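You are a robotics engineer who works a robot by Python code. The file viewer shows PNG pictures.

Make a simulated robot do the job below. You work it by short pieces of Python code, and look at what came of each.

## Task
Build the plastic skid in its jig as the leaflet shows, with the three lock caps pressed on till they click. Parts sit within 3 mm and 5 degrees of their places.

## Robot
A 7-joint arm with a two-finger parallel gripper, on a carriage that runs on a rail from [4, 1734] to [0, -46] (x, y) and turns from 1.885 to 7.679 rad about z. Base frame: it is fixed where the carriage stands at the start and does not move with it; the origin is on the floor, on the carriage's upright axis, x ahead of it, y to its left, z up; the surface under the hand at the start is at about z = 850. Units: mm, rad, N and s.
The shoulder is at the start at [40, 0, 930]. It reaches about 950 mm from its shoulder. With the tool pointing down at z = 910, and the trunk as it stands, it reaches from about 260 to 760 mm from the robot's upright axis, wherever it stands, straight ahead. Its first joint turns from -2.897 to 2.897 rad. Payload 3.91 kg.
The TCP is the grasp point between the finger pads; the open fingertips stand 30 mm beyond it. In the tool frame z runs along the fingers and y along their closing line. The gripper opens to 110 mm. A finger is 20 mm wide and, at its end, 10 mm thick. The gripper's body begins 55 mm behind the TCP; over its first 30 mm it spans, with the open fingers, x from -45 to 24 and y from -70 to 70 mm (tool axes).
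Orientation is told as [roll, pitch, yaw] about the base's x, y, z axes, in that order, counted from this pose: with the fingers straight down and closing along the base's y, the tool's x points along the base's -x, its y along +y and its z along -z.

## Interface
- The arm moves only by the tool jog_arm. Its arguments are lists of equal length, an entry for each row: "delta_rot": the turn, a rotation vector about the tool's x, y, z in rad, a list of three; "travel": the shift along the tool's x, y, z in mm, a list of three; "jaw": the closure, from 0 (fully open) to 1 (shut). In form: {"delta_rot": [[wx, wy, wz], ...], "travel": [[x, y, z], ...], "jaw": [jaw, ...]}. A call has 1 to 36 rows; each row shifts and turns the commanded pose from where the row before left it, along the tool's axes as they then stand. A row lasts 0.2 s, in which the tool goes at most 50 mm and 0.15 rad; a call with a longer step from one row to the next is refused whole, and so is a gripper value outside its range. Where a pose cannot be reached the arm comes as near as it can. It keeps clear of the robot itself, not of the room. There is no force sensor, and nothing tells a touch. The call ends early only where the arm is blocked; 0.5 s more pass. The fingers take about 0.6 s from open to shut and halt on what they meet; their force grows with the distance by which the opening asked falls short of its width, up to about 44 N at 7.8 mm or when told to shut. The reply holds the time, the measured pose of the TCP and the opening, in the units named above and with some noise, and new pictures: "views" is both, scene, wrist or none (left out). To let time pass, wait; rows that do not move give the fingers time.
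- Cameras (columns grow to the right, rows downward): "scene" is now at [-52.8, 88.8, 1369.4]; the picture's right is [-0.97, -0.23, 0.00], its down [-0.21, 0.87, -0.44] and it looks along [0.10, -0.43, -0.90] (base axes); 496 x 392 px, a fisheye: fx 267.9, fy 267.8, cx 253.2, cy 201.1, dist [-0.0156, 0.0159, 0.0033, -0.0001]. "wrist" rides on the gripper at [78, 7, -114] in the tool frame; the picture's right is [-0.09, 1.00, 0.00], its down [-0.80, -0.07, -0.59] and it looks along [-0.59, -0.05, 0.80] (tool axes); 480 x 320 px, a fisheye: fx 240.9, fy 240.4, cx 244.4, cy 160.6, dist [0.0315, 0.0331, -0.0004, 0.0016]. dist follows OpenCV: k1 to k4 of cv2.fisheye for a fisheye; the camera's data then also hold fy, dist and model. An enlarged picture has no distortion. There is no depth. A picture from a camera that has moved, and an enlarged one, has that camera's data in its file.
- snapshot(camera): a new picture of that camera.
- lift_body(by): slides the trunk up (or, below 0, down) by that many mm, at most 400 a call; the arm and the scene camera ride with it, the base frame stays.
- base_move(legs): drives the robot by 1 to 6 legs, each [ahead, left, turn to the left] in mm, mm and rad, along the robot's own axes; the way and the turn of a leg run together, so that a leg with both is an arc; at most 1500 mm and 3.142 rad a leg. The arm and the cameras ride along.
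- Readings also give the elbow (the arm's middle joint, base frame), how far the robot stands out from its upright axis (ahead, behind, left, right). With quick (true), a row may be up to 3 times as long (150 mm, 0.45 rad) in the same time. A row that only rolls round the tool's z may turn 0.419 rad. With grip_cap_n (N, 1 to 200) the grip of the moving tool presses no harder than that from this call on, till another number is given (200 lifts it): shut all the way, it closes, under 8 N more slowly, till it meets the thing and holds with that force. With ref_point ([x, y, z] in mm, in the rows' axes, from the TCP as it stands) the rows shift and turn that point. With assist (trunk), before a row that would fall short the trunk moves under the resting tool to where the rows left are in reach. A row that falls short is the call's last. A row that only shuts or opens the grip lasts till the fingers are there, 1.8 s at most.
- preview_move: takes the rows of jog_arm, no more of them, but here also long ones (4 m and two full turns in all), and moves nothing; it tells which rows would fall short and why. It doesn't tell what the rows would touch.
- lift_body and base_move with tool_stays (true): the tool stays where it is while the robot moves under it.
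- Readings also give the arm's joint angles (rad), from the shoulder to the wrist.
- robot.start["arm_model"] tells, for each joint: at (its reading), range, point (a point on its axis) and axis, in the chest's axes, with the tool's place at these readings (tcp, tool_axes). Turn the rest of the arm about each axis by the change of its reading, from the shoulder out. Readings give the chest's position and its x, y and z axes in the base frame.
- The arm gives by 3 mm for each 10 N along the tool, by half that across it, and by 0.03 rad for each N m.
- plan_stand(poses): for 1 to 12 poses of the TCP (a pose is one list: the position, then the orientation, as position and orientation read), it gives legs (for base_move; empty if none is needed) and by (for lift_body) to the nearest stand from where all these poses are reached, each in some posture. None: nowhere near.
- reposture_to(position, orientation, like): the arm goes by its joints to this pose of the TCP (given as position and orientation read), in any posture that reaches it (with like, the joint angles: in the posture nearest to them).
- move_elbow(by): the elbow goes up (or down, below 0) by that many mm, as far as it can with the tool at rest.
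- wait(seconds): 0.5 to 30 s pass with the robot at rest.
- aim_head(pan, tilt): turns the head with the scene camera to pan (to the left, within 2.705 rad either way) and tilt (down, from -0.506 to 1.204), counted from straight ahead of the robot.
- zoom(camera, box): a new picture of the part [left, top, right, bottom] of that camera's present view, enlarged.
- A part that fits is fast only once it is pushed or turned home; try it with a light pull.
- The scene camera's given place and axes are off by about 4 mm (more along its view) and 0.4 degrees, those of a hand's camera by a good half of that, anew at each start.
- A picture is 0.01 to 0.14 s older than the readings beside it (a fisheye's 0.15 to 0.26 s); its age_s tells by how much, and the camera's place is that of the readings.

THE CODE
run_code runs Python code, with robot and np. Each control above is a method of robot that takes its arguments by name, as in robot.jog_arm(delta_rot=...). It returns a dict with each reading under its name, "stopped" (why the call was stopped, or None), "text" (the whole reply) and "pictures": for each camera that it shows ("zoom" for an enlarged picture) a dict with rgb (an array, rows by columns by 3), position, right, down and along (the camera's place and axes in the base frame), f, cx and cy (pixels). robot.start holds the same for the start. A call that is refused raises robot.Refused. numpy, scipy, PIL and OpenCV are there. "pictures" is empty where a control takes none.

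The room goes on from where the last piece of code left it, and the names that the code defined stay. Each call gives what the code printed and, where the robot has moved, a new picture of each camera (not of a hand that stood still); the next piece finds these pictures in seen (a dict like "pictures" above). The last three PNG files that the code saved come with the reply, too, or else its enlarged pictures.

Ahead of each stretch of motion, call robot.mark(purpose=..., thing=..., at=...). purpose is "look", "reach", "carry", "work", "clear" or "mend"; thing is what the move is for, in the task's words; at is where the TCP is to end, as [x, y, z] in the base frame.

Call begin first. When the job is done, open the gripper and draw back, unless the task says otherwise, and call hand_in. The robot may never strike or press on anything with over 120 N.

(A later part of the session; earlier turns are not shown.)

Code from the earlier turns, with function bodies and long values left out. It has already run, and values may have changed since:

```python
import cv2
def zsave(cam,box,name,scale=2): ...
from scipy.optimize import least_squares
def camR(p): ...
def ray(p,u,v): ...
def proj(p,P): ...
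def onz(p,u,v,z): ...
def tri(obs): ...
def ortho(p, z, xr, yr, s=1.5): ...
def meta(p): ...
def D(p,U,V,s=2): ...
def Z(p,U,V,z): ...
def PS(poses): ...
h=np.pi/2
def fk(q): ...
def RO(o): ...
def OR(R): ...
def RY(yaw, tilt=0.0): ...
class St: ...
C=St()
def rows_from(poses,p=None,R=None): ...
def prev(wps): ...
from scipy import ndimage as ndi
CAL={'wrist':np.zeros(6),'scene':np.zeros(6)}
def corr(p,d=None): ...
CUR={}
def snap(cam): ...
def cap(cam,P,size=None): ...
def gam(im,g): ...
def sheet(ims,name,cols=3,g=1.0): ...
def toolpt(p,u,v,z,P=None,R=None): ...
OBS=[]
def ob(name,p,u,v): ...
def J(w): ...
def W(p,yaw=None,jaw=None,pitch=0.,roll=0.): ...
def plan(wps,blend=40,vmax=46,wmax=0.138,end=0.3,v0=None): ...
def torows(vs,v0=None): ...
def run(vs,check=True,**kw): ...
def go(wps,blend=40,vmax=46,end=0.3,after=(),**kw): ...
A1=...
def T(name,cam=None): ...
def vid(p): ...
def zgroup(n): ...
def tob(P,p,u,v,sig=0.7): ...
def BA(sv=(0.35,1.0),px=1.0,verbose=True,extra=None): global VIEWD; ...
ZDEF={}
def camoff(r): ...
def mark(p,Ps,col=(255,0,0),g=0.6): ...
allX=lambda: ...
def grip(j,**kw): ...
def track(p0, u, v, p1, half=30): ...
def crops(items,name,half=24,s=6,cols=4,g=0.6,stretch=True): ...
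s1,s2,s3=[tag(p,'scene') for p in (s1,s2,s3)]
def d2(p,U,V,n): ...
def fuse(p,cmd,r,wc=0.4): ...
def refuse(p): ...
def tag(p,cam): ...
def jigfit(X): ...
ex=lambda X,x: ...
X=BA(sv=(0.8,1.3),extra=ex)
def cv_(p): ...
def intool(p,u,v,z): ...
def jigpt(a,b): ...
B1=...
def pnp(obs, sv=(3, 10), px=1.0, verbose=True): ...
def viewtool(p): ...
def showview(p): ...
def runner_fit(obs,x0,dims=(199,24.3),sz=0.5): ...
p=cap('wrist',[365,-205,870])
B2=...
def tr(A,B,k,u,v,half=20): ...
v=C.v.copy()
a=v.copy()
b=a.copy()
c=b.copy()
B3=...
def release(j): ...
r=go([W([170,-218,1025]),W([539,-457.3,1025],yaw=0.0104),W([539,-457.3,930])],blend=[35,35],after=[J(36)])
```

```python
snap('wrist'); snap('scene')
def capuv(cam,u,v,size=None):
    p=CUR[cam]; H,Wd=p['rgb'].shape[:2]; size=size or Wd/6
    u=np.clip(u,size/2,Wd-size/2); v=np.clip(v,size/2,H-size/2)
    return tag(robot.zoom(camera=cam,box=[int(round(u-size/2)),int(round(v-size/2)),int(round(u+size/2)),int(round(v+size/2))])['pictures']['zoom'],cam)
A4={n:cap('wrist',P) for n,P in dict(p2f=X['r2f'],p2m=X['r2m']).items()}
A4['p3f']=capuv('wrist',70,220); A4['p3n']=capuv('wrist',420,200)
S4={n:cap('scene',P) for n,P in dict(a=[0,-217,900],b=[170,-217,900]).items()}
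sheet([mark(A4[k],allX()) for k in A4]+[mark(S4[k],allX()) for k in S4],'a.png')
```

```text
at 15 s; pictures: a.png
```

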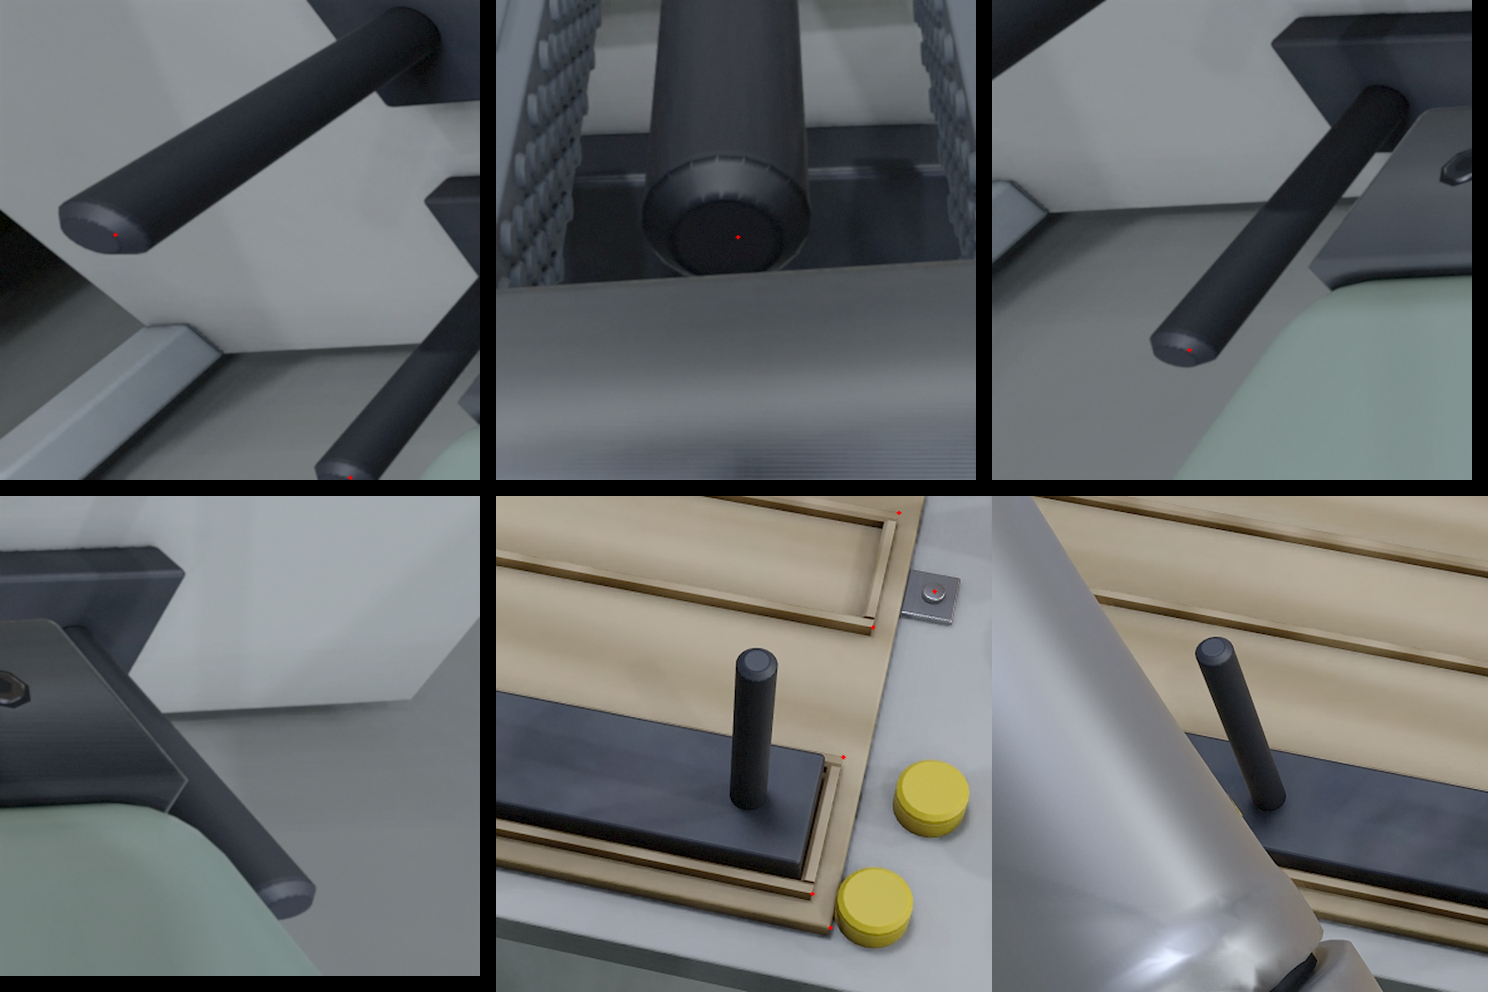

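```python
ob('r2f',A4['p2f'],92,235.5); ob('r2m',A4['p2m'],230,237); ob('r3f',A4['p3f'],186,355); ob('r3n',A4['p3n'],290,408)
_zg=zgroup
def zgroup(n):
    if n[0]=='P' and len(n)==3: return 'Pm' if n[2]=='M' else 'Po'
    return _zg(n)
ZDEF.update(Pm=964.5,Po=954,wh=886)
# view A1 was taken while the arm still settled: trust its given pose less
LOOSE={vid(A1['bh'])}
import inspect
def BA(sv=(0.8,1.3),px=1.0,verbose=True,extra=None):
    names=sorted({o[0] for o in OBS}); views=sorted({vid(o[1]) for o in OBS}); groups=sorted({zgroup(n) for n in names})
    zg={g:ZDEF.get(g) or np.mean([X[n][2] for n in X if zgroup(n)==g]) for g in groups}; X0={}
    for n in names:
        o=[o for o in OBS if o[0]==n][0]; X0[n]=X[n] if n in X else onz(corr(o[1]),o[2],o[3],zg[zgroup(n)])
    x0=np.r_[CAL['wrist'],CAL['scene'],np.zeros(6*len(views)),[zg[g] for g in groups],np.ravel([X0[n][:2] for n in names])]
    nv=12+6*len(views); ng=nv+len(groups)
    RR=np.array([camR(o[1]['raw']) for o in OBS]); PP=np.array([o[1]['raw']['position'] for o in OBS])
    K=np.array([[o[1]['f'],o[1]['cx'],o[1]['cy'],o[2],o[3]] for o in OBS]); vi=np.array([views.index(vid(o[1])) for o in OBS]); ci=np.array([0 if o[1]['cam']=='wrist' else 1 for o in OBS]); ni=np.array([names.index(o[0]) for o in OBS]); gi=np.array([groups.index(zgroup(n)) for n in names])
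    SV=np.array([np.repeat(sv,3)*(5 if v in LOOSE else 1) for v in views]); zs=np.array([1.0 if g in ZDEF else 50 for g in groups]); z0=np.array([zg[g] for g in groups])
    def pts(x): return np.c_[x[ng:].reshape(-1,2),x[nv:ng][gi]]
    def f(x):
        Xs=pts(x); d=x[:12].reshape(2,6)[ci]+x[12:nv].reshape(-1,6)[vi]
        c=np.einsum('ni,nij->nj',Xs[ni]-PP,RR)-d[:,:3]; w=d[:,3:]*1e-3; c=c-np.cross(w,c)+0.5*np.cross(w,np.cross(w,c))
        res=[((K[:,1:3]+K[:,:1]*c[:,:2]/c[:,2:]-K[:,3:5])/px).ravel(),x[:3]/1.5,x[3:6]/3,x[6:9]/4,x[9:12]/6,(x[12:nv].reshape(-1,6)/SV).ravel(),(x[nv:ng]-z0)/zs]
        if extra: res.append(extra(dict(zip(names,Xs)),x))
        return np.concatenate(res)
    s=least_squares(f,x0,loss='soft_l1',f_scale=2.)
    x=s.x; sd=np.sqrt(np.diag(np.linalg.inv(s.jac.T@s.jac)))
    CAL['wrist']=x[:6].copy(); CAL['scene']=x[6:12].copy()
    if verbose:
        print('wrist',x[:6],'sd',sd[:6]); print('scene',x[6:12],'sd',sd[6:12])
        if verbose>1:
            for k,v in enumerate(views): print(v[0],np.array(v[1:]),x[12+6*k:18+6*k])
        print({g:(round(float(x[nv+i]),1),round(float(sd[nv+i]),1)) for i,g in enumerate(groups)})
        r=f(x)[:2*len(OBS)].reshape(-1,2); print('rms px',round(np.sqrt((r**2).mean())*px,2),'worst',[(OBS[i][0],OBS[i][1]['cam'],r[i].round(1)) for i in np.argsort(-np.linalg.norm(r,axis=1))[:4]])
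    VIEWD.update({v:x[12+6*k:18+6*k].copy() for k,v in enumerate(views)})
    return dict(zip(names,pts(x)))
ob('P0R',S4['a'],261,164); ob('P0M',S4['b'],221,151)
for n,k,u,v in [('tabR','a',438,95.5),('pk0bR','a',317,397.5),('pk1bR','a',376.5,131.5),('jigNR','a',334.5,432)]: ob(n,S4[k],u,v)
X=BA(extra=ex,verbose=2); jg=jigfit(X)[0]; print(np.round(jg,4).tolist())
for n in ['r2f','r2m','r2n','r3f','r3n','P0R','P0M']: print(n,X[n])
showview(A4['p2f']); print(intool(A4['p2m'],230,237,-27),intool(A4['p2f'],92,235.5,-16.6))
```

```text
wrist [-0.38 -0.27 -0.16  0.66  0.96  0.39] sd [0.88 1.09 1.26 1.66 1.6  1.95]
scene [-2.88 -2.16  0.75  0.26  1.9   6.07] sd [2.03 2.16 2.4  3.16 2.33 2.62]
scene [ -52.8   88.8 1369.4] [-0.11 -0.08  0.03  0.01  0.09  0.26]
wrist [ 176.4 -137.8 1081.1] [-0.1   0.16 -0.32  0.9  -0.02  0.43]
wrist [ 325.1 -275.6 1260.4] [-0.26 -0.2   0.03 -0.28  0.03 -0.11]
wrist [ 371.8 -447.4 1144.8] [ 2.04  1.88 -3.35  2.03  1.64  1.47]
wrist [ 372.3 -445.5 1043.1] [-0.01 -0.33 -0.05 -0.41 -0.55  0.19]
wrist [ 372.6 -445.6 1043.1] [-0.69  0.04 -0.72 -0.02  0.02 -1.13]
wrist [ 462.2 -450.3 1043.5] [ 0.94  0.17  1.43 -0.11  0.65  0.56]
{'Pm': (964.5, 1.0), 'Po': (954.0, 1.0), 'bh': (886.5, 1.8), 'jig': (857.8, 1.7), 'pinm': (957.0, 1.6), 'pino': (946.6, 1.6), 'rim': (864.5, 1.7), 'tab': (856.1, 1.7), 'wh': (886.0, 1.0)}
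rms px 0.61 worst [('tabR', 'wrist', array([ 0.4, -2.7])), ('r2n', 'wrist', array([-1.6,  1. ])), ('r2f', 'wrist', array([0.9, 1.6])), ('pk2a', 'wrist', array([1.5, 0.9]))]
[170.2333, -341.4138, -0.0037, 204.5374, 124.4883, 30.4753, 213.4946, 163.6736, 225.7223]
r2f [ 539.95 -630.78  946.56]
r2m [ 538.64 -457.2   957.02]
r2n [ 536.64 -283.16  946.56]
r3f [ 624.89 -642.34  946.56]
r3n [ 637.93 -294.17  946.56]
P0R [  -2.41 -218.13  954.  ]
P0M [ 172.45 -218.9   964.5 ]
true tcp [ 541.32 -455.4   928.09] minus cmd [ 2.32  1.9  -1.91] rot err [ 0.7   2.48 -2.69]
[  1.07  -1.95 -27.  ] [   1.16 -179.25  -16.6 ]
at 15 s; pictures: none, as the robot has not moved
```

```python
grip(1.0)
robot.mark(purpose='carry',thing='second black runner',at=[170.2,-341.4,935])
r=go([W([533,-455,1000]),W([170.2,-342.5,1000],yaw=-h-0.0037),W([170.2,-342.5,958])],blend=[45,25],after=[1.0])
snap('wrist')
B0={n:cap('wrist',P) for n,P in dict(L=[368,-322,870],Rr=[-28,-322,870],L2=[372,-400,870],R2=[-32,-400,870],pinR=[-5,-341,975],L0=[372,-250,870]).items()}
sheet([mark(B0[k],allX()) for k in B0],'a.png')
```

```text
t=15.5 rows=1 pos=[540.3, -456.0, 928.4] err=[ 1.3  1.3 -1.6] eo(mrad)=[-0.  3. -3.] w=13.8 q=[0.689, 0.878, -0.115, 0.833, 0.086, 1.438, -0.78] stop=None
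t=18.9 rows=16 pos=[170.3, -341.8, 958.0] err=[0.1 0.7 0. ] eo(mrad)=[-5.  3.  3.] w=13.8 q=[0.716, -0.009, -0.487, 2.103, -0.009, 1.044, 0.372] stop=None
at 19 s; pictures: scene, wrist, a.png
```

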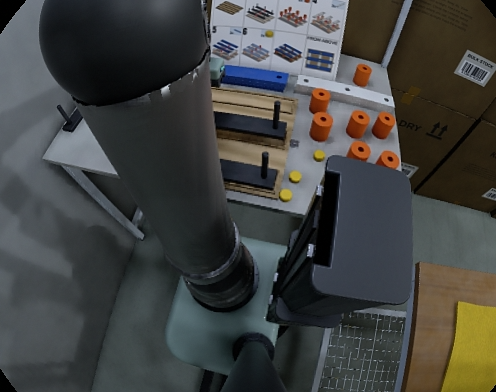

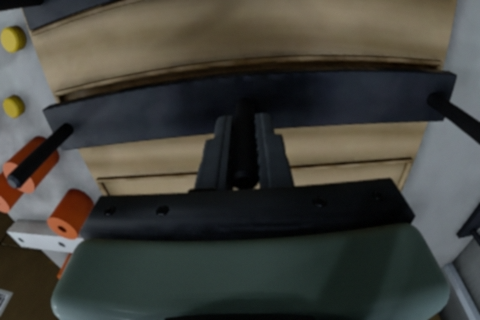

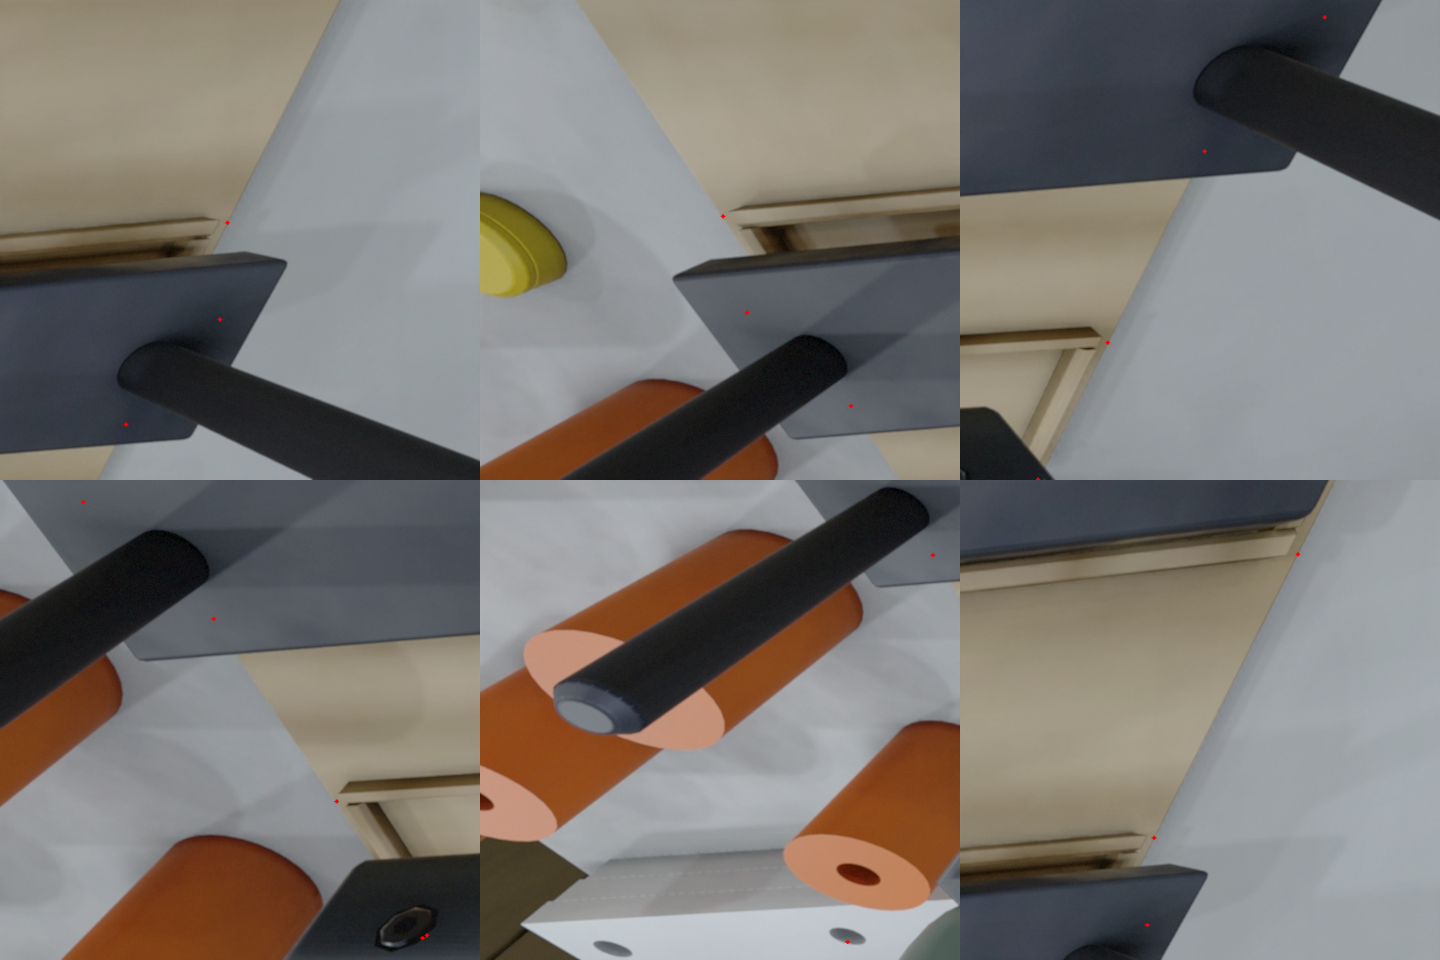

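```python
crops([(B0['L'],219,220,'pk1b'),(B0['L'],288,261,'runTN'),(B0['L'],246,252,'runBN'),(B0['L'],191,437,'runTF'),
(B0['Rr'],251,212,'pk1bR'),(B0['Rr'],192,278,'runTN'),(B0['Rr'],230,260,'runBN'),(B0['Rr'],311,439,'runTF'),
(B0['L2'],142,338,'pk2b'),(B0['R2'],341,315,'pk2bR'),(B0['L0'],327,75,'pk0a'),(B0['pinR'],104,237,'pin'),(B0['pinR'],367,456,'whL'),(B0['pinR'],133,468,'whM'),(B0['pinR'],378,394,'sp')],'a.png')
```

```text
at 19 s; pictures: a.png
```

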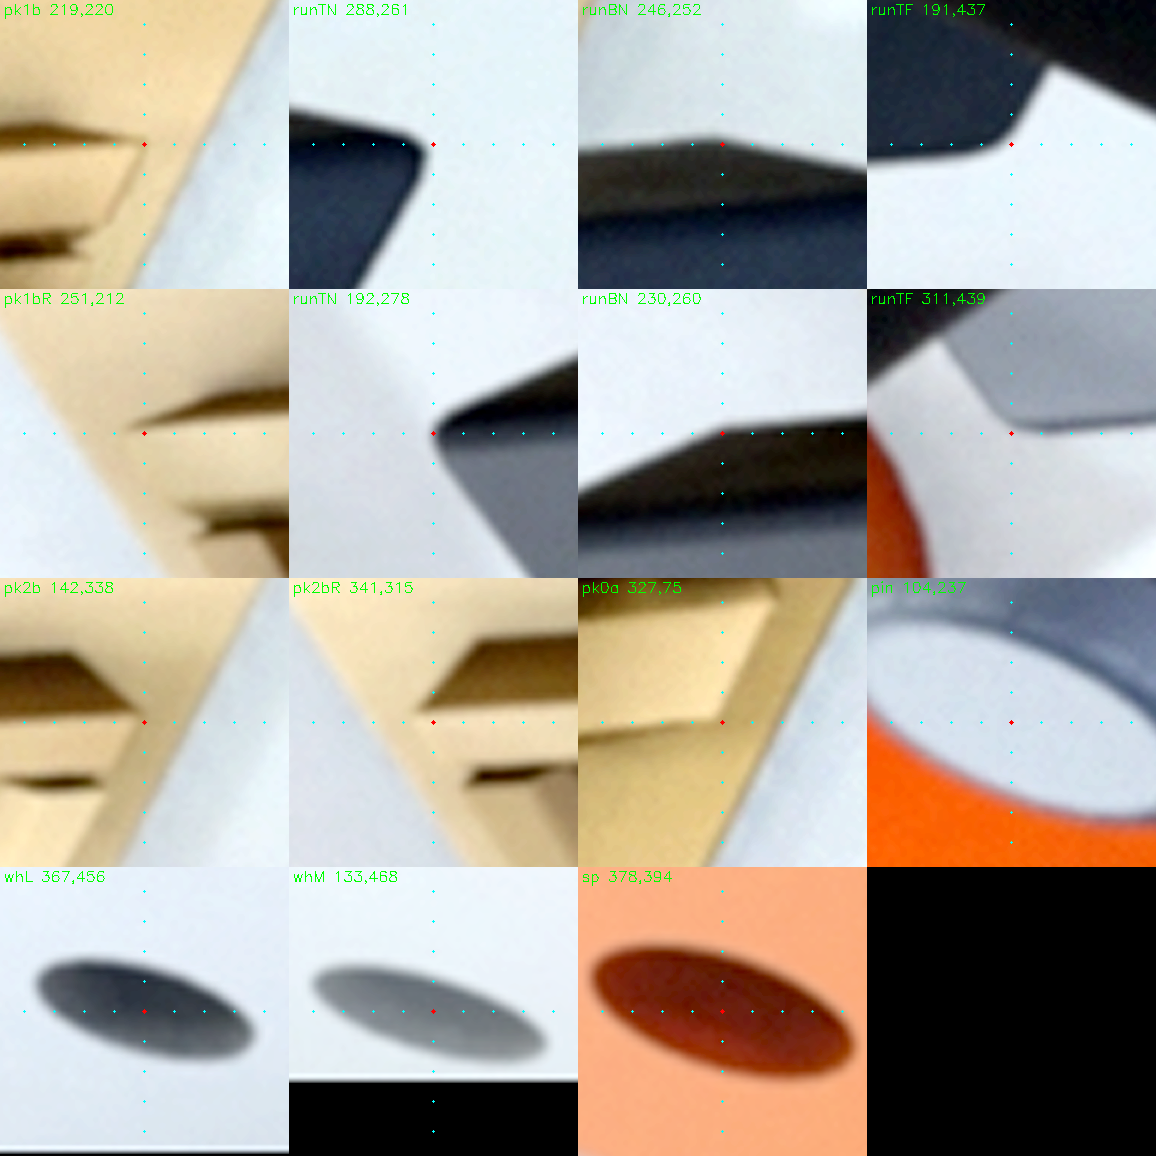

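```python
for n,k,u,v in [('pk1b','L',219,219.6),('pk1bR','Rr',247.3,211.3),('pk2b','L2',141,336.3),('pk2bR','R2',338,313),('pk0a','L0',326.5,74),('wh_L','pinR',367.3,455.8),('wh_M','pinR',132.4,468.2),('spA','pinR',378.2,394)]: ob(n,B0[k],u,v)
ob('spA',s3,320.3,232.3)
ZDEF['sp']=910
LOOSE.add(vid(B0['L']))
X=BA(extra=ex); jg=jigfit(X)[0]; print(np.round(jg,4).tolist()); showview(B0['L'])
x=runner_fit([(B0['L'],288.3,261,(1,1,'T')),(B0['L'],245.5,251,(1,1,'B')),(B0['L'],189.5,437.5,(1,-1,'T')),(B0['Rr'],190.7,277.3,(-1,1,'T')),(B0['Rr'],230,259.7,(-1,1,'B')),(B0['Rr'],310.5,439,(-1,-1,'T')),(B0['pinR'],105,237,(-1,0,'pin'))],[170,-341,881,0,0,0],sz=5)
print('target',jigpt(0,0),jg[2]*1e3,X['spA'],X['wh_L'],X['wh_M'])
```

```text
wrist [-0.61 -1.75  1.72  0.6   0.42  0.44] sd [0.86 0.99 1.06 1.62 1.59 1.97]
scene [-0.93 -0.41  2.86  0.67  0.38  6.6 ] sd [1.93 2.1  2.46 3.11 2.3  2.65]
{'Pm': (964.5, 1.0), 'Po': (954.0, 1.0), 'bh': (883.5, 1.4), 'jig': (854.8, 1.2), 'pinm': (954.2, 1.2), 'pino': (943.7, 1.2), 'rim': (861.5, 1.2), 'sp': (909.0, 1.0), 'tab': (853.1, 1.2), 'wh': (944.4, 1.2)}
rms px 2.4 worst [('wh_L', 'scene', array([18.2, 19.2])), ('wh_M', 'wrist', array([-1. , 16.4])), ('wh_L', 'wrist', array([ 3.2, -0.7])), ('tabR', 'wrist', array([ 0.3, -3.2]))]
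[169.6384, -341.6234, -0.004, 205.107, 124.6225, 30.5354, 214.0884, 163.905, 226.3009]
true tcp [ 172.21 -342.93  960.61] minus cmd [ 2.01 -0.43  2.61] rot err [-3.97  9.5   1.32]
runner [ 171.42 -341.09  880.5 ] [-9.12  9.22  1.37] [199.01  24.27  12.06] res [ 0.1 -0.4 -0.1  0.5 -0.   0.  -0.4 -0.2 -0.1  0.3  0.9 -0.2 -0.1  0.  -0.1  0.3 -0.5  0.1 -0.3]
target [ 169.64 -341.62] -4.033313142826955 [-102.65 -483.69  908.98] [ -66.64 -468.99  944.44] [-164.39 -480.81  944.44]
at 19 s; pictures: none, as the robot has not moved
```

```python
OBS[:]=[(({'wh_L':'wh_M','wh_M':'wh_R'}.get(o[0],o[0]) if o[1]['cam']=='wrist' else o[0]),)+o[1:] for o in OBS]
for n in ['wh_L','wh_M']: X.pop(n)
X=BA(extra=ex); jg=jigfit(X)[0]; print(np.round(jg,4).tolist()); showview(B0['L'])
x=runner_fit([(B0['L'],288.3,261,(1,1,'T')),(B0['L'],245.5,251,(1,1,'B')),(B0['L'],189.5,437.5,(1,-1,'T')),(B0['Rr'],190.7,277.3,(-1,1,'T')),(B0['Rr'],230,259.7,(-1,1,'B')),(B0['Rr'],310.5,439,(-1,-1,'T')),(B0['pinR'],105,237,(-1,0,'pin'))],[170,-341,881,0,0,0],sz=5)
print('target',jigpt(0,0),jg[2]*1e3,X['spA'],X['wh_L'],X['wh_M'],X['wh_R'])
```

```text
wrist [-0.45 -0.55  0.21  0.62  0.88  0.38] sd [0.85 0.86 0.87 1.61 1.58 1.95]
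scene [-2.61 -2.01  0.72 -0.12  1.86  6.08] sd [1.89 2.05 2.32 2.94 2.22 2.57]
{'Pm': (964.5, 1.0), 'Po': (954.0, 1.0), 'bh': (885.8, 1.2), 'jig': (857.2, 0.9), 'pinm': (956.4, 0.9), 'pino': (946.0, 0.9), 'rim': (863.9, 0.8), 'sp': (910.1, 0.7), 'tab': (855.5, 0.9), 'wh': (886.1, 0.8)}
rms px 0.58 worst [('tabR', 'wrist', array([ 0.4, -2.8])), ('r2n', 'wrist', array([-1.6,  1. ])), ('r2f', 'wrist', array([0.9, 1.6])), ('pk2a', 'wrist', array([1.6, 0.9]))]
[170.0733, -341.4817, -0.0038, 204.7035, 124.5268, 30.4885, 213.6676, 163.7463, 225.8931]
true tcp [ 170.46 -342.98  960.64] minus cmd [ 0.26 -0.48  2.64] rot err [-3.87  3.15  3.11]
runner [ 170.42 -341.21  882.44] [-9.04  2.54  3.49] [199.01  24.27  12.06] res [ 0.1 -0.4 -0.2  0.5 -0.   0.  -0.4 -0.2 -0.1  0.3  0.9 -0.2 -0.1  0.   0.3  0.3 -0.5  0.1 -0.3]
target [ 170.07 -341.48] -3.760186597162374 [-102.17 -483.77  910.07] [ -56.37 -561.95  886.14] [-180.71 -563.29  886.14] [-304.58 -564.28  886.14]
at 19 s; pictures: none, as the robot has not moved
```

```python
v=C.v.copy(); a=v.copy(); a[0]-=0.6; a[1]-=0.3; a[2]-=10; a[3]+=0.002; a[5]-=0.0073
b=a.copy(); b[2]=935.0
r=go([a,b],blend=4,vmax=12,end=0.35,after=[1.0])
snap('wrist')
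B1={n:cap('wrist',P) for n,P in dict(L=[365,-328,870],Rr=[-25,-328,870],L2=[372,-400,870],R2=[-32,-400,870],pinR=[-5,-341,953]).items()}
sheet([mark(B1[k],allX()) for k in B1],'a.png')
```

```text
t=20.0 rows=5 pos=[167.9, -342.9, 937.0] err=[-1.7 -0.1  2. ] eo(mrad)=[0. 1. 2.] w=13.8 q=[0.723, 0.021, -0.496, 2.14, 0.014, 0.983, 0.354] stop=None
at 20 s; pictures: scene, wrist, a.png
```

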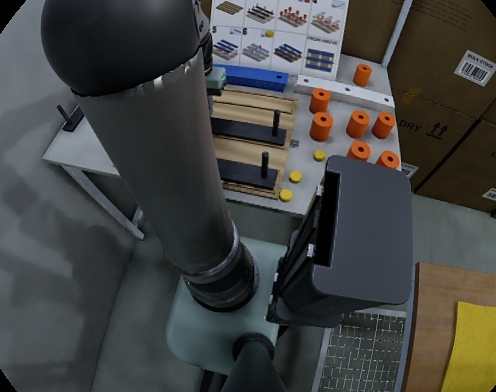

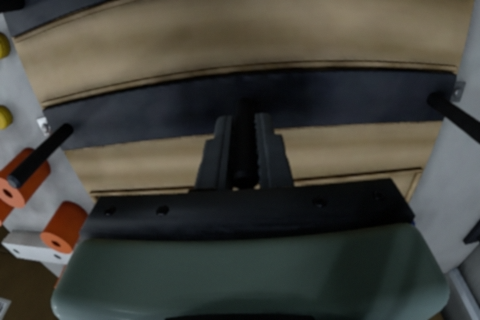

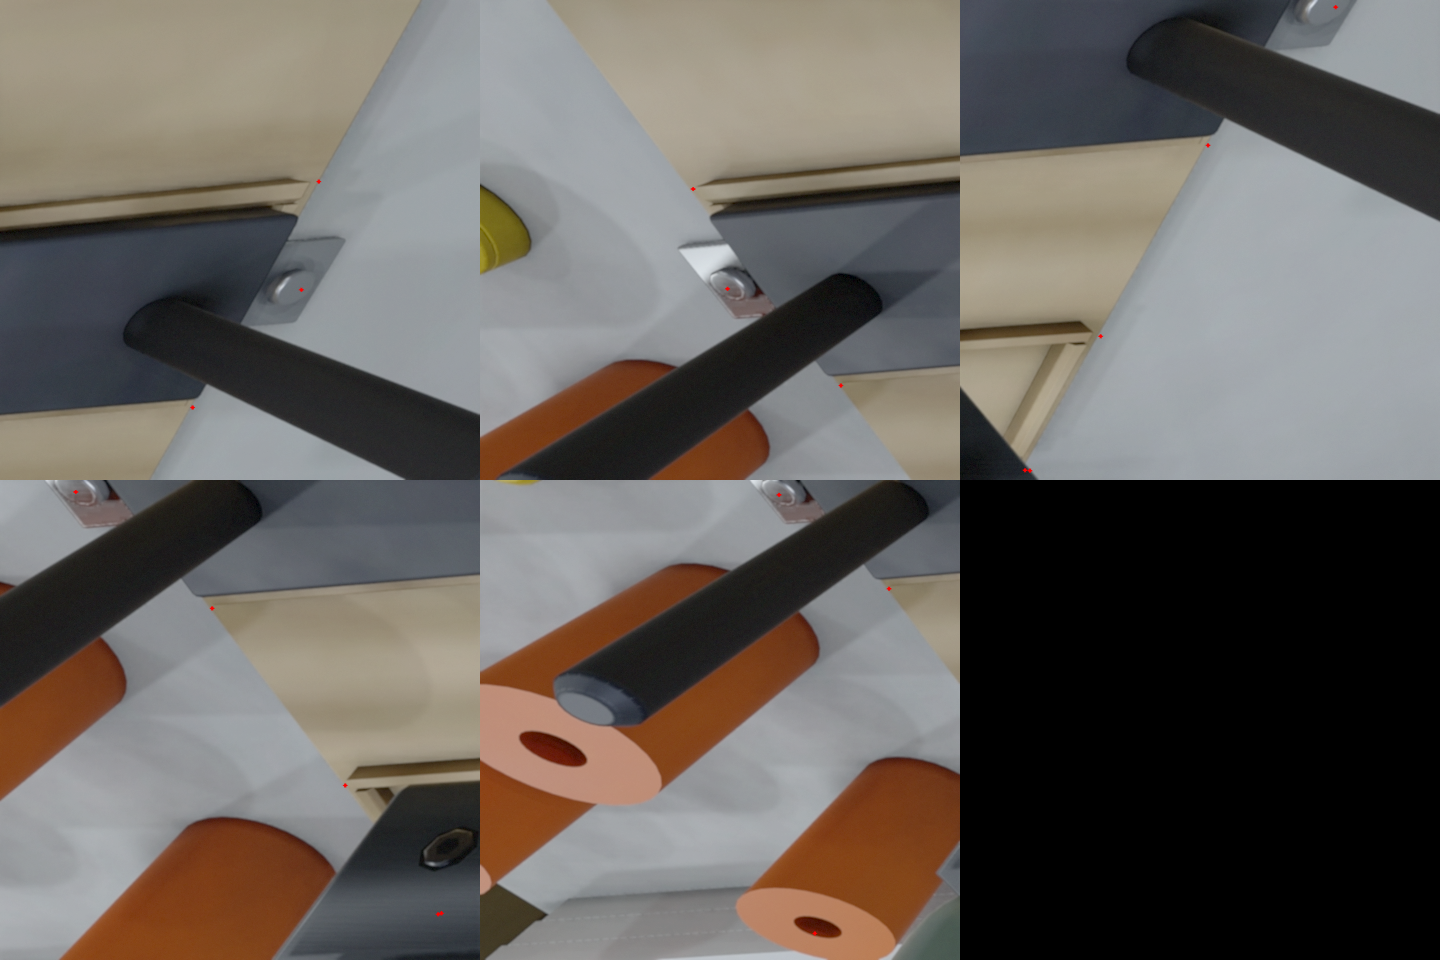

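```python
def trk(A,B,k,u,v,half=14,k2=None):
    t=track(A[k],u,v,B[k2 or k],half); return B[k2 or k],t[0],t[1]
pts=[('pk1b','L',309,182),('pk1bR','Rr',217,185),('pk2b','L2',134,331),('pk2bR','R2',348,302),('tabL','L',291,289),('tabR','Rr',251,287)]
crops([(B1[k],u,v,n) for n,k,u,v in pts]+[(B1['L'],299,217,'TN'),(B1['L'],197,398,'TF'),(B1['Rr'],229,217,'TN'),(B1['Rr'],349,375,'TF'),(B1['pinR'],105,229,'pin')],'a.png')
pnp([(B1[k],u,v,X[n]) for n,k,u,v in pts])
x=runner_fit([(B1['L'],299,217,(1,1,'T')),(B1['L'],197,398,(1,-1,'T')),(B1['Rr'],229,217,(-1,1,'T')),(B1['Rr'],349,375,(-1,-1,'T')),(B1['pinR'],105,229,(-1,0,'pin'))],[170,-341,860,0,0,0],sz=5)
```

```text
res [-0.3  0.1  0.5  1.  -0.2  0.1 -0.2  0.1  0.6 -0.4 -0.5 -1.1]
true tcp [ 167.71 -342.84  937.75] minus cmd [-1.89 -0.04  2.75] rot err [-0.89 -4.87  4.33]
runner [ 167.81 -341.05  859.71] [ -6.54 -10.49  -1.07] [198.97  24.25  11.88] res [-0.2 -0.7  0.3  0.8  0.1 -0.3 -0.9  0.4  0.5 -0.  -0.1 -0.6 -0.3 -0.3 -0.5]
at 20 s; pictures: a.png
```

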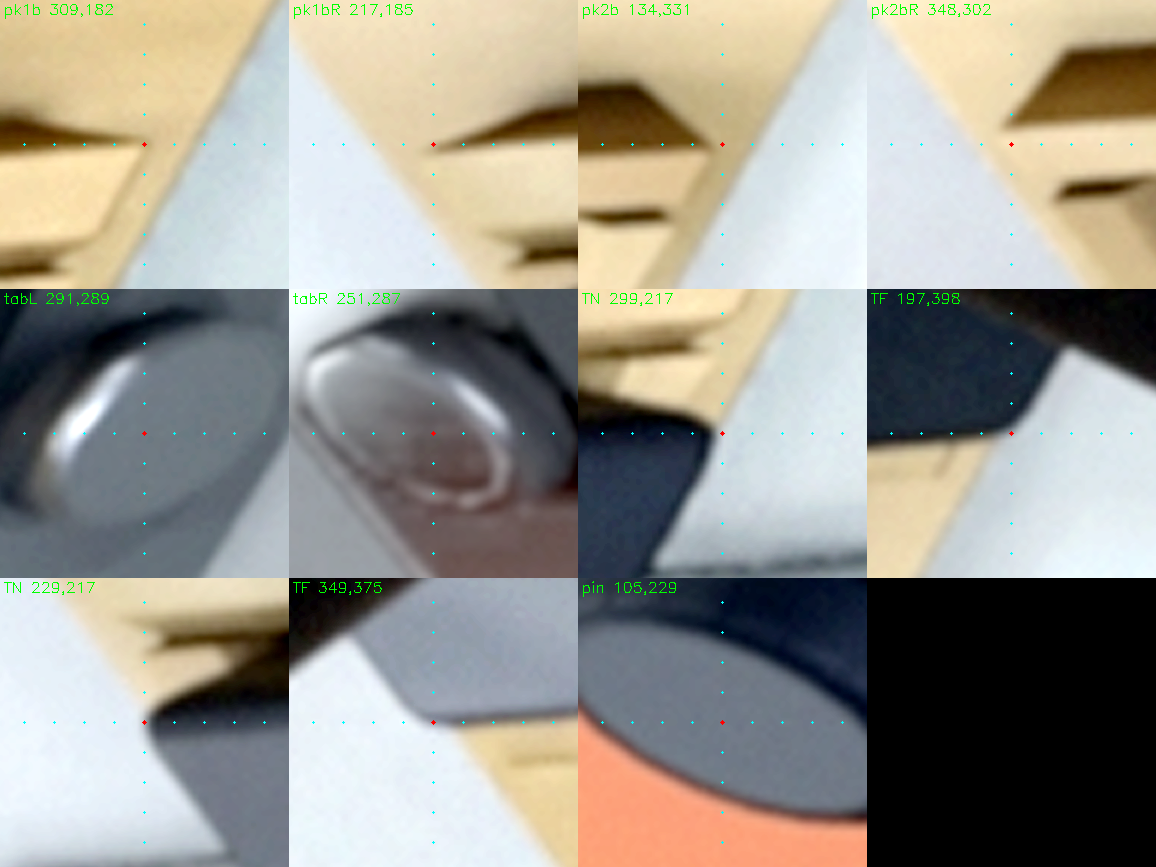

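```python
pts=[('pk1b','L',309,182),('pk1bR','Rr',216.5,186),('pk2b','L2',132.5,331.7),('pk2bR','R2',346.5,299),('tabL','L',294.5,287.5),('tabR','Rr',246.5,285.5)]
pnp([(B1[k],u,v,X[n]) for n,k,u,v in pts],sv=(2,3))
x=runner_fit([(B1['L'],299,215.5,(1,1,'T')),(B1['L'],197,398,(1,-1,'T')),(B1['Rr'],227,217,(-1,1,'T')),(B1['Rr'],348,375.5,(-1,-1,'T')),(B1['pinR'],105,228,(-1,0,'pin'))],[170,-341,860,0,0,0],sz=5)
snap('scene'); S5=cap('scene',[-10,-341,880])
sheet([cv2.resize(gam(B1['L']['rgb'][140:300,190:350],0.5),None,fx=3,fy=3,interpolation=cv2.INTER_CUBIC),cv2.resize(gam(B1['Rr']['rgb'][140:300,170:330],0.5),None,fx=3,fy=3,interpolation=cv2.INTER_CUBIC),gam(S5['rgb'],.6)],'b.png')
```

```text
res [ 0.7 -1.  -1.6 -0.3  0.6  0.5 -0.5  0.9 -1.5  0.7  2.5 -0.5]
true tcp [ 169.49 -342.95  937.5 ] minus cmd [-0.11 -0.15  2.5 ] rot err [-3.22  0.5   2.7 ]
runner [ 168.65 -341.19  859.34] [-7.62 -6.61 -1.57] [199.01  24.29  12.05] res [-0.1 -0.4 -0.   0.4  0.7 -0.3 -0.7 -0.2  0.   0.4 -0.1  0.3 -0.4  0.1 -0.1]
at 20 s; pictures: b.png
```

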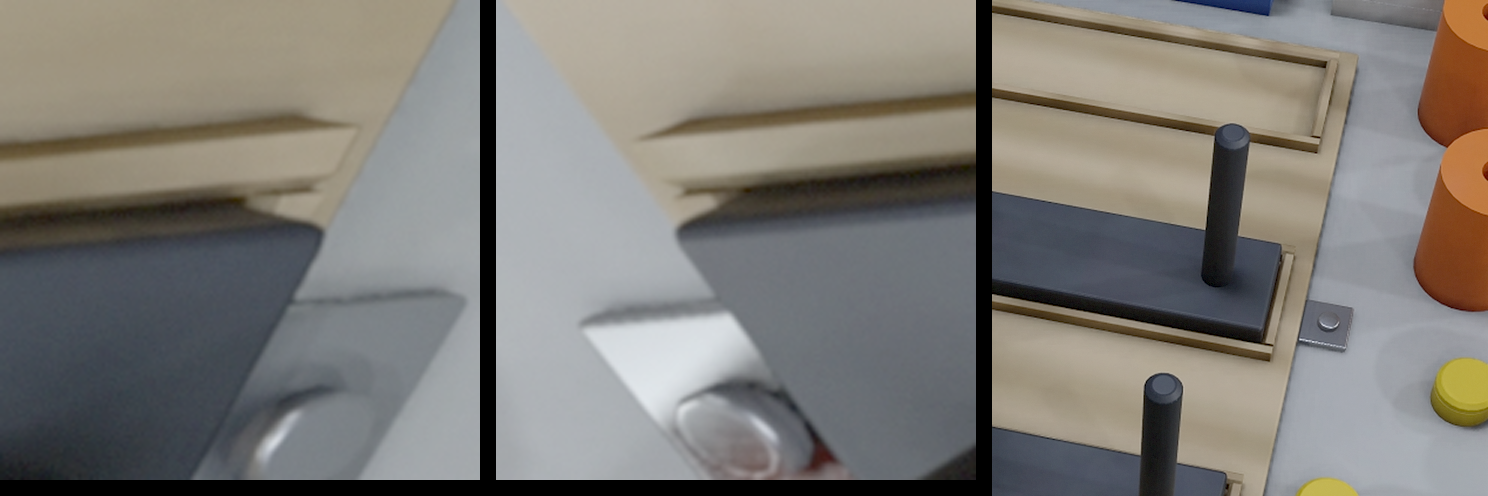

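```python
print(X['r3f'],X['r3n'])
m3=(X['r3f']+X['r3n'])/2; y3=-np.arctan2(X['r3n'][0]-X['r3f'][0],X['r3n'][1]-X['r3f'][1]); TL=0.3
wps=[W([170,-343,1025]),W([590,m3[1]+1,1000],yaw=y3,pitch=-TL),W([m3[0]-1,m3[1]-0.5,932],pitch=-TL)]
vs=plan(wps,blend=[35,50]); print(len(vs),robot.preview_move(**torows(vs))['text'])
robot.mark(purpose='clear',thing='second black runner',at=[170,-343,1025])
release(J(36))
robot.mark(purpose='reach',thing='third black runner',at=[m3[0],m3[1],932])
r=go(wps,blend=[35,50],after=[J(36)])
snap('wrist'); snap('scene')
A5={'p3m':cap('wrist',[m3[0],m3[1],956]),'p3f':cap('wrist',X['r3f'])}
S5={n:cap('scene',P) for n,P in dict(a=[0,-341,900],b=[170,-341,900]).items()}
sheet([mark(A5[k],np.r_[allX(),[[m3[0],m3[1],956.4]]]) for k in A5]+[mark(S5[k],allX()) for k in S5],'a.png',cols=2)
```

```text
[ 625.   -642.56  945.96] [ 638.04 -294.23  945.96]
16 every row is in reach
t=20.6 rows=1 pos=[168.9, -342.4, 934.4] err=[-0.7  0.4 -0.6] eo(mrad)=[0. 1. 2.] w=35.7 q=[0.723, 0.024, -0.496, 2.142, 0.016, 0.977, 0.353] stop=None
t=24.3 rows=17 pos=[631.6, -469.0, 931.2] err=[ 1.1 -0.1 -0.8] eo(mrad)=[ 1.  2. -2.] w=35.7 q=[0.705, 1.044, -0.058, 0.525, 0.246, 1.346, -0.717] stop=None
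at 24 s; pictures: scene, wrist, a.png
```

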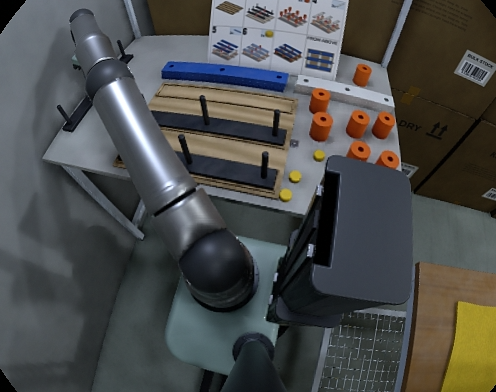

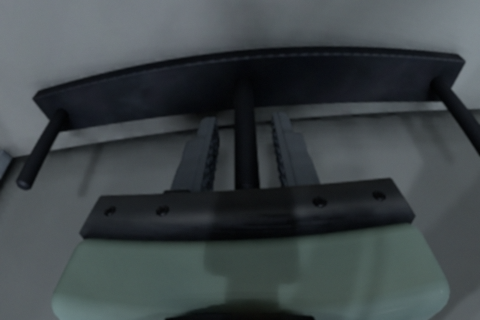

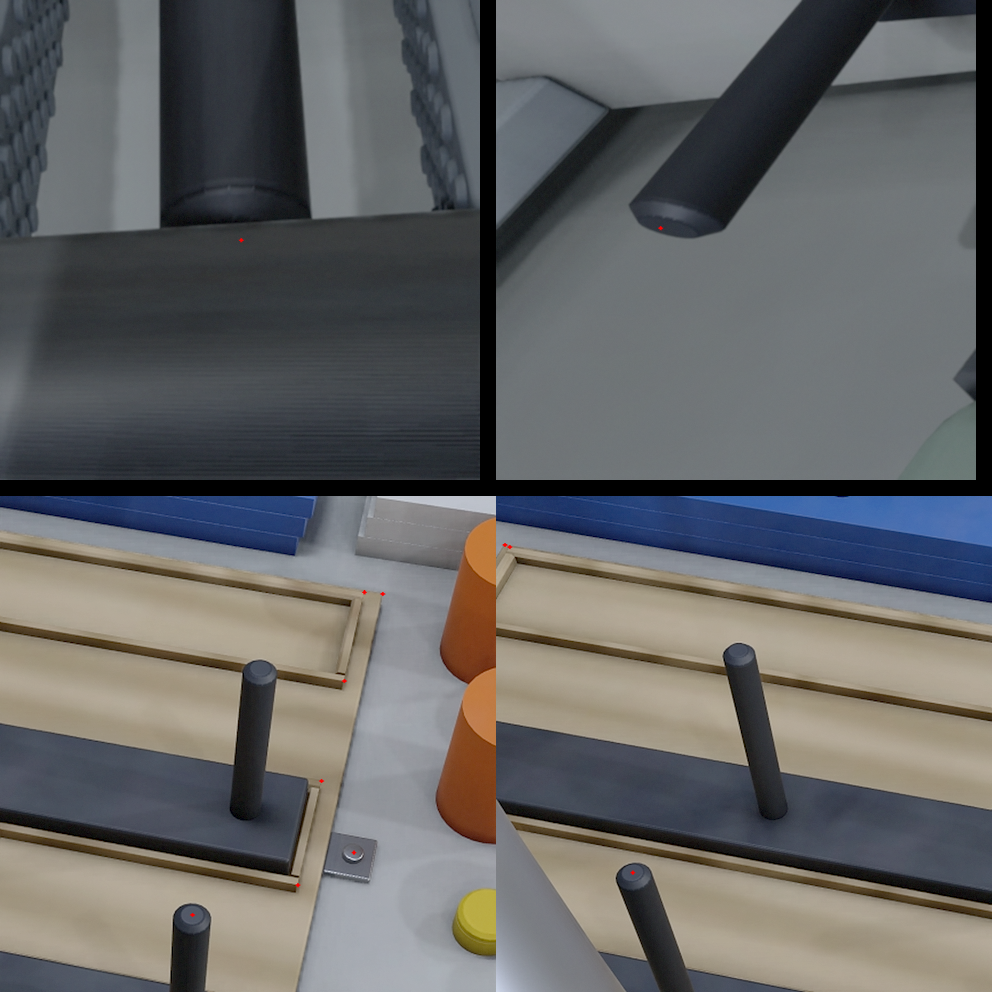

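```python
ob('P1R',S5['a'],260,173); ob('P1M',S5['b'],242,156)
tg=jigpt(0,-jg[4])
wps=[W([612,-465,1000],pitch=-TL),W([440,-445,1003],yaw=-1.05,pitch=-TL),W([tg[0],tg[1],1000],yaw=-h-0.005,pitch=-TL),W([tg[0],tg[1],960],pitch=-TL)]
vs=plan(wps,blend=[45,90,25]); print(len(vs),robot.preview_move(**torows(vs))['text'])
grip(1.0)
robot.mark(purpose='carry',thing='third black runner',at=[tg[0],tg[1],938])
r=go(wps,blend=[45,90,25],after=[1.0])
snap('wrist')
B0={n:cap('wrist',P) for n,P in dict(L=[368,-450,870],Rr=[-28,-450,870],L2=[372,-490,870],R2=[-32,-490,870],pinR=[-5,-466,975],bL=X['bh_L'],bR=X['bh_R']).items()}
sheet([mark(B0[k],allX()) for k in B0],'a.png',cols=4)
```

```text
16 every row is in reach
t=25.2 rows=1 pos=[631.7, -469.0, 930.9] err=[ 1.2 -0.1 -1.1] eo(mrad)=[ 0.  2. -3.] w=13.9 q=[0.705, 1.044, -0.059, 0.527, 0.246, 1.344, -0.717] stop=None
t=29.0 rows=17 pos=[169.6, -467.3, 959.1] err=[-0.  -1.3 -0.9] eo(mrad)=[-2. -1.  3.] w=13.9 q=[0.702, 0.18, -0.623, 1.939, 0.037, 0.766, 0.25] stop=None
at 29 s; pictures: scene, wrist, a.png
```

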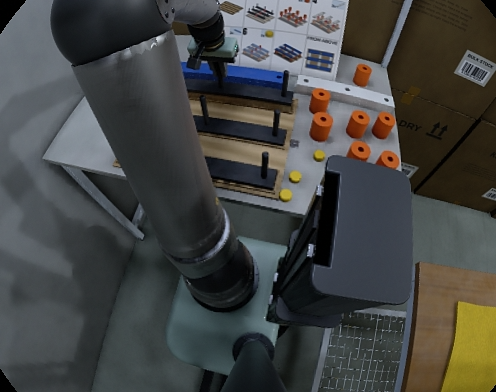

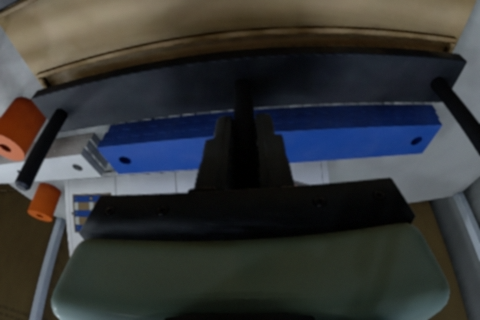

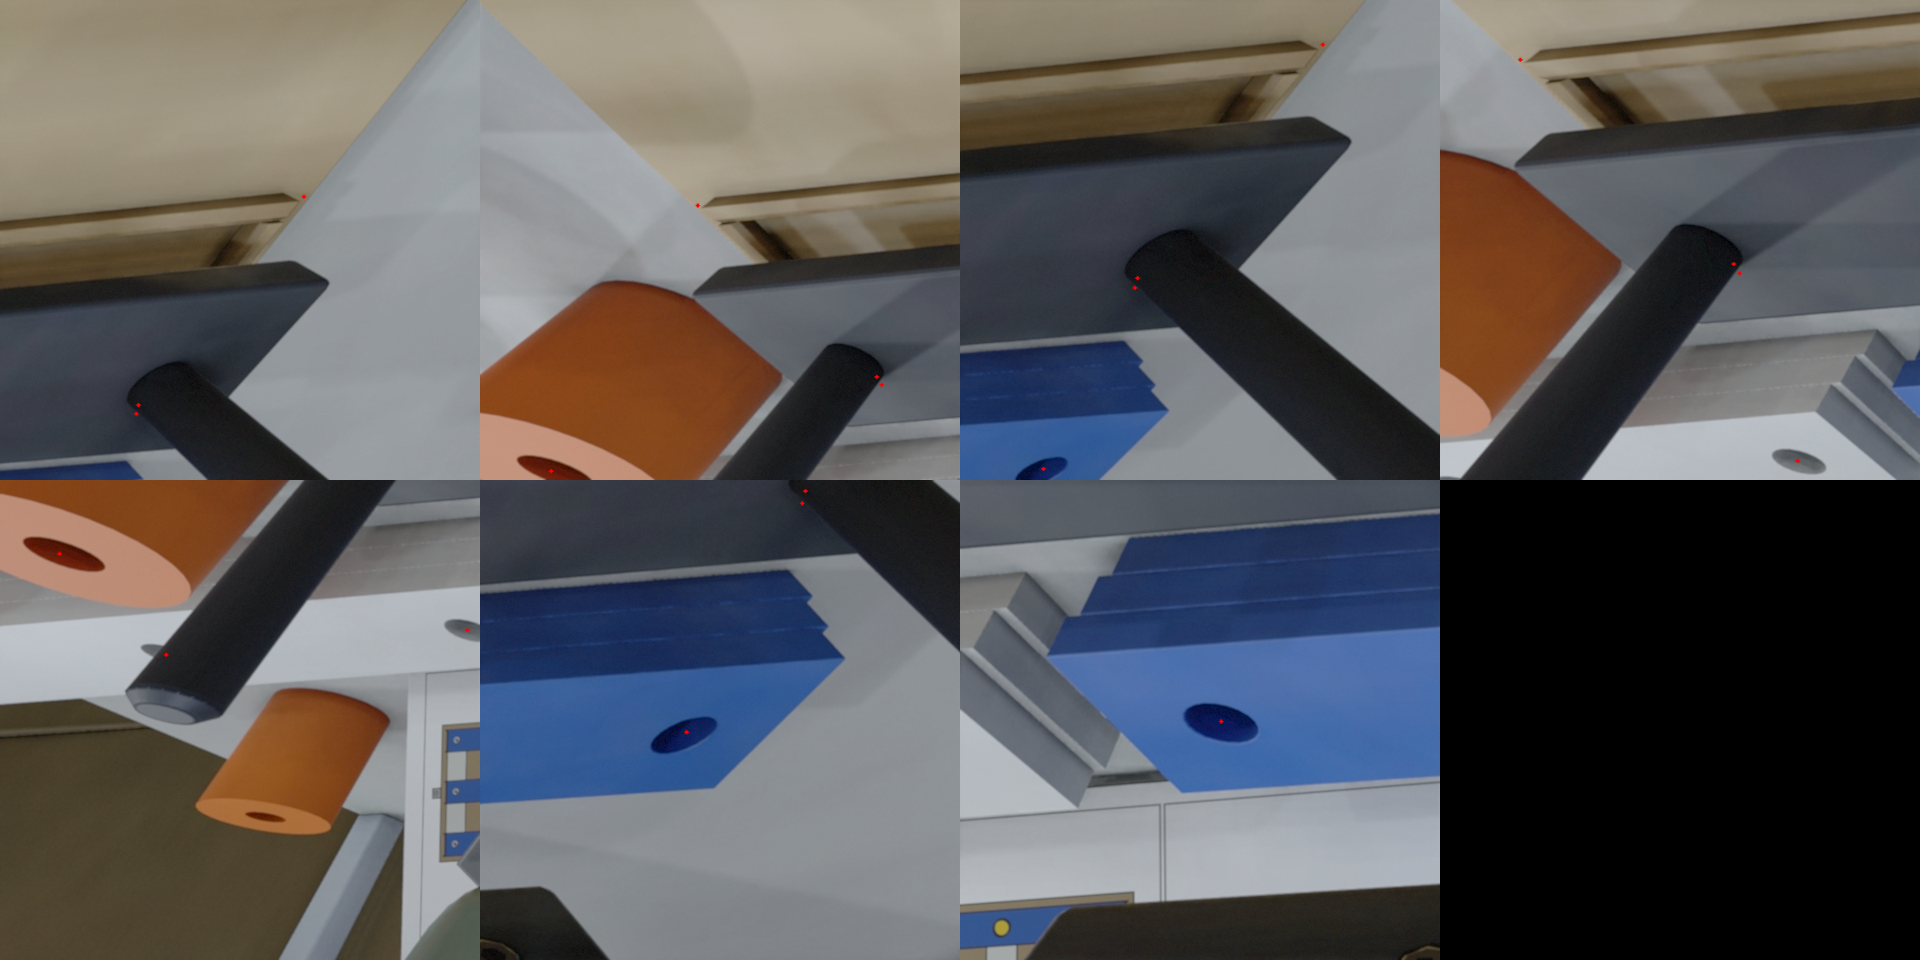

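```python
def samp(p,Ps,q=None,sig=0.8):
    uv=proj(q or cv_(p),Ps.reshape(-1,3)); im=p.get('_s')
    if im is None: im=p['_s']=cv2.GaussianBlur(p['rgb'].astype('f'),(0,0),sig)
    H,Wd=im.shape[:2]
    val=np.stack([ndi.map_coordinates(im[...,k],[uv[:,1],uv[:,0]],order=1,mode='nearest') for k in range(3)],-1)
    ok=(uv[:,0]>2)&(uv[:,0]<Wd-3)&(uv[:,1]>2)&(uv[:,1]<H-3)
    return val.reshape(Ps.shape[:-1]+(3,)),ok.reshape(Ps.shape[:-1])
def circ(p,P,r,search=2.5,fixr=False,arc=None,n=90,Rm=np.eye(3),sign=0,q=None):
    P=np.array(P,float); th=np.linspace(0,2*np.pi,n,endpoint=False) if arc is None else np.linspace(arc[0],arc[1],n)
    e=np.stack([np.cos(th),np.sin(th),0*th],1); ew=e@Rm.T; r0=r; q=q or cv_(p)
    for s in (search,search/2,min(search/2,0.8)):
        rs=np.linspace(r-s,r+s,61); val,ok=samp(p,P+ew[:,None]*rs[None,:,None],q)
        g=np.gradient(ndi.gaussian_filter1d(np.sqrt(val+4),1.5,axis=1,mode='nearest'),axis=1)
        g=np.linalg.norm(g,axis=2)*(1 if sign==0 else (np.sign(g.sum(2))==sign))
        k=g.argmax(1); m=ok.all(1)&(k>1)&(k<59); kk=np.clip(k,1,59); i=np.arange(n)
        d=0.5*(g[i,kk-1]-g[i,kk+1])/(g[i,kk-1]-2*g[i,kk]+g[i,kk+1]-1e-9)
        rr=rs[kk]+d*(rs[1]-rs[0]); pts=(e[:,:2]*rr[:,None])[m]
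        if m.sum()<8: return None
        sol=least_squares(lambda x:np.linalg.norm(pts-x[:2],axis=1)-(r0 if fixr else x[2]),[0,0,r],loss='cauchy',f_scale=s/8)
        P=P+Rm[:,:2]@sol.x[:2]; r=r0 if fixr else sol.x[2]
    inl=np.abs(sol.fun)<0.25
    return dict(P=P,r=r,rms=np.sqrt(np.mean(sol.fun[inl]**2)) if inl.any() else 9,frac=inl.sum()/n,uv=proj(q,P)[0])
def obc(name,p,r=7.5,P=None,**kw):
    c=circ(p,X[name] if P is None else P,r,**kw)
    if c is None: print(name,'none'); return
    print(name,c['P'],round(c['r'],2),round(c['rms'],2),round(c['frac'],2))
    if c['frac']>0.6: ob(name,{k:v for k,v in p.items() if k!='_s'},*c['uv'])
    return c
obc('bh_L',B0['bL']); obc('bh_R',B0['bR']); obc('wh_L',B0['R2']); obc('spA',B0['pinR'])
crops([(B0['L'],298,201,'pk2b'),(B0['L'],330,283,'runTN'),(B0['L'],291,261,'runBN'),(B0['Rr'],224,207,'pk2bR'),
(B0['Rr'],212,295,'runTN'),(B0['Rr'],241,268,'runBN'),(B0['pinR'],166,233,'pin')],'a.png')
```

```text
bh_L [ 370.78 -560.42  885.83] 7.59 0.13 0.56
bh_R [  22.48 -557.16  885.83] 7.64 0.12 0.8
wh_L [ -56.33 -562.61  886.14] 7.49 0.12 0.81
spA [-101.4  -484.19  910.07] 7.07 0.13 0.6
at 29 s; pictures: a.png
```

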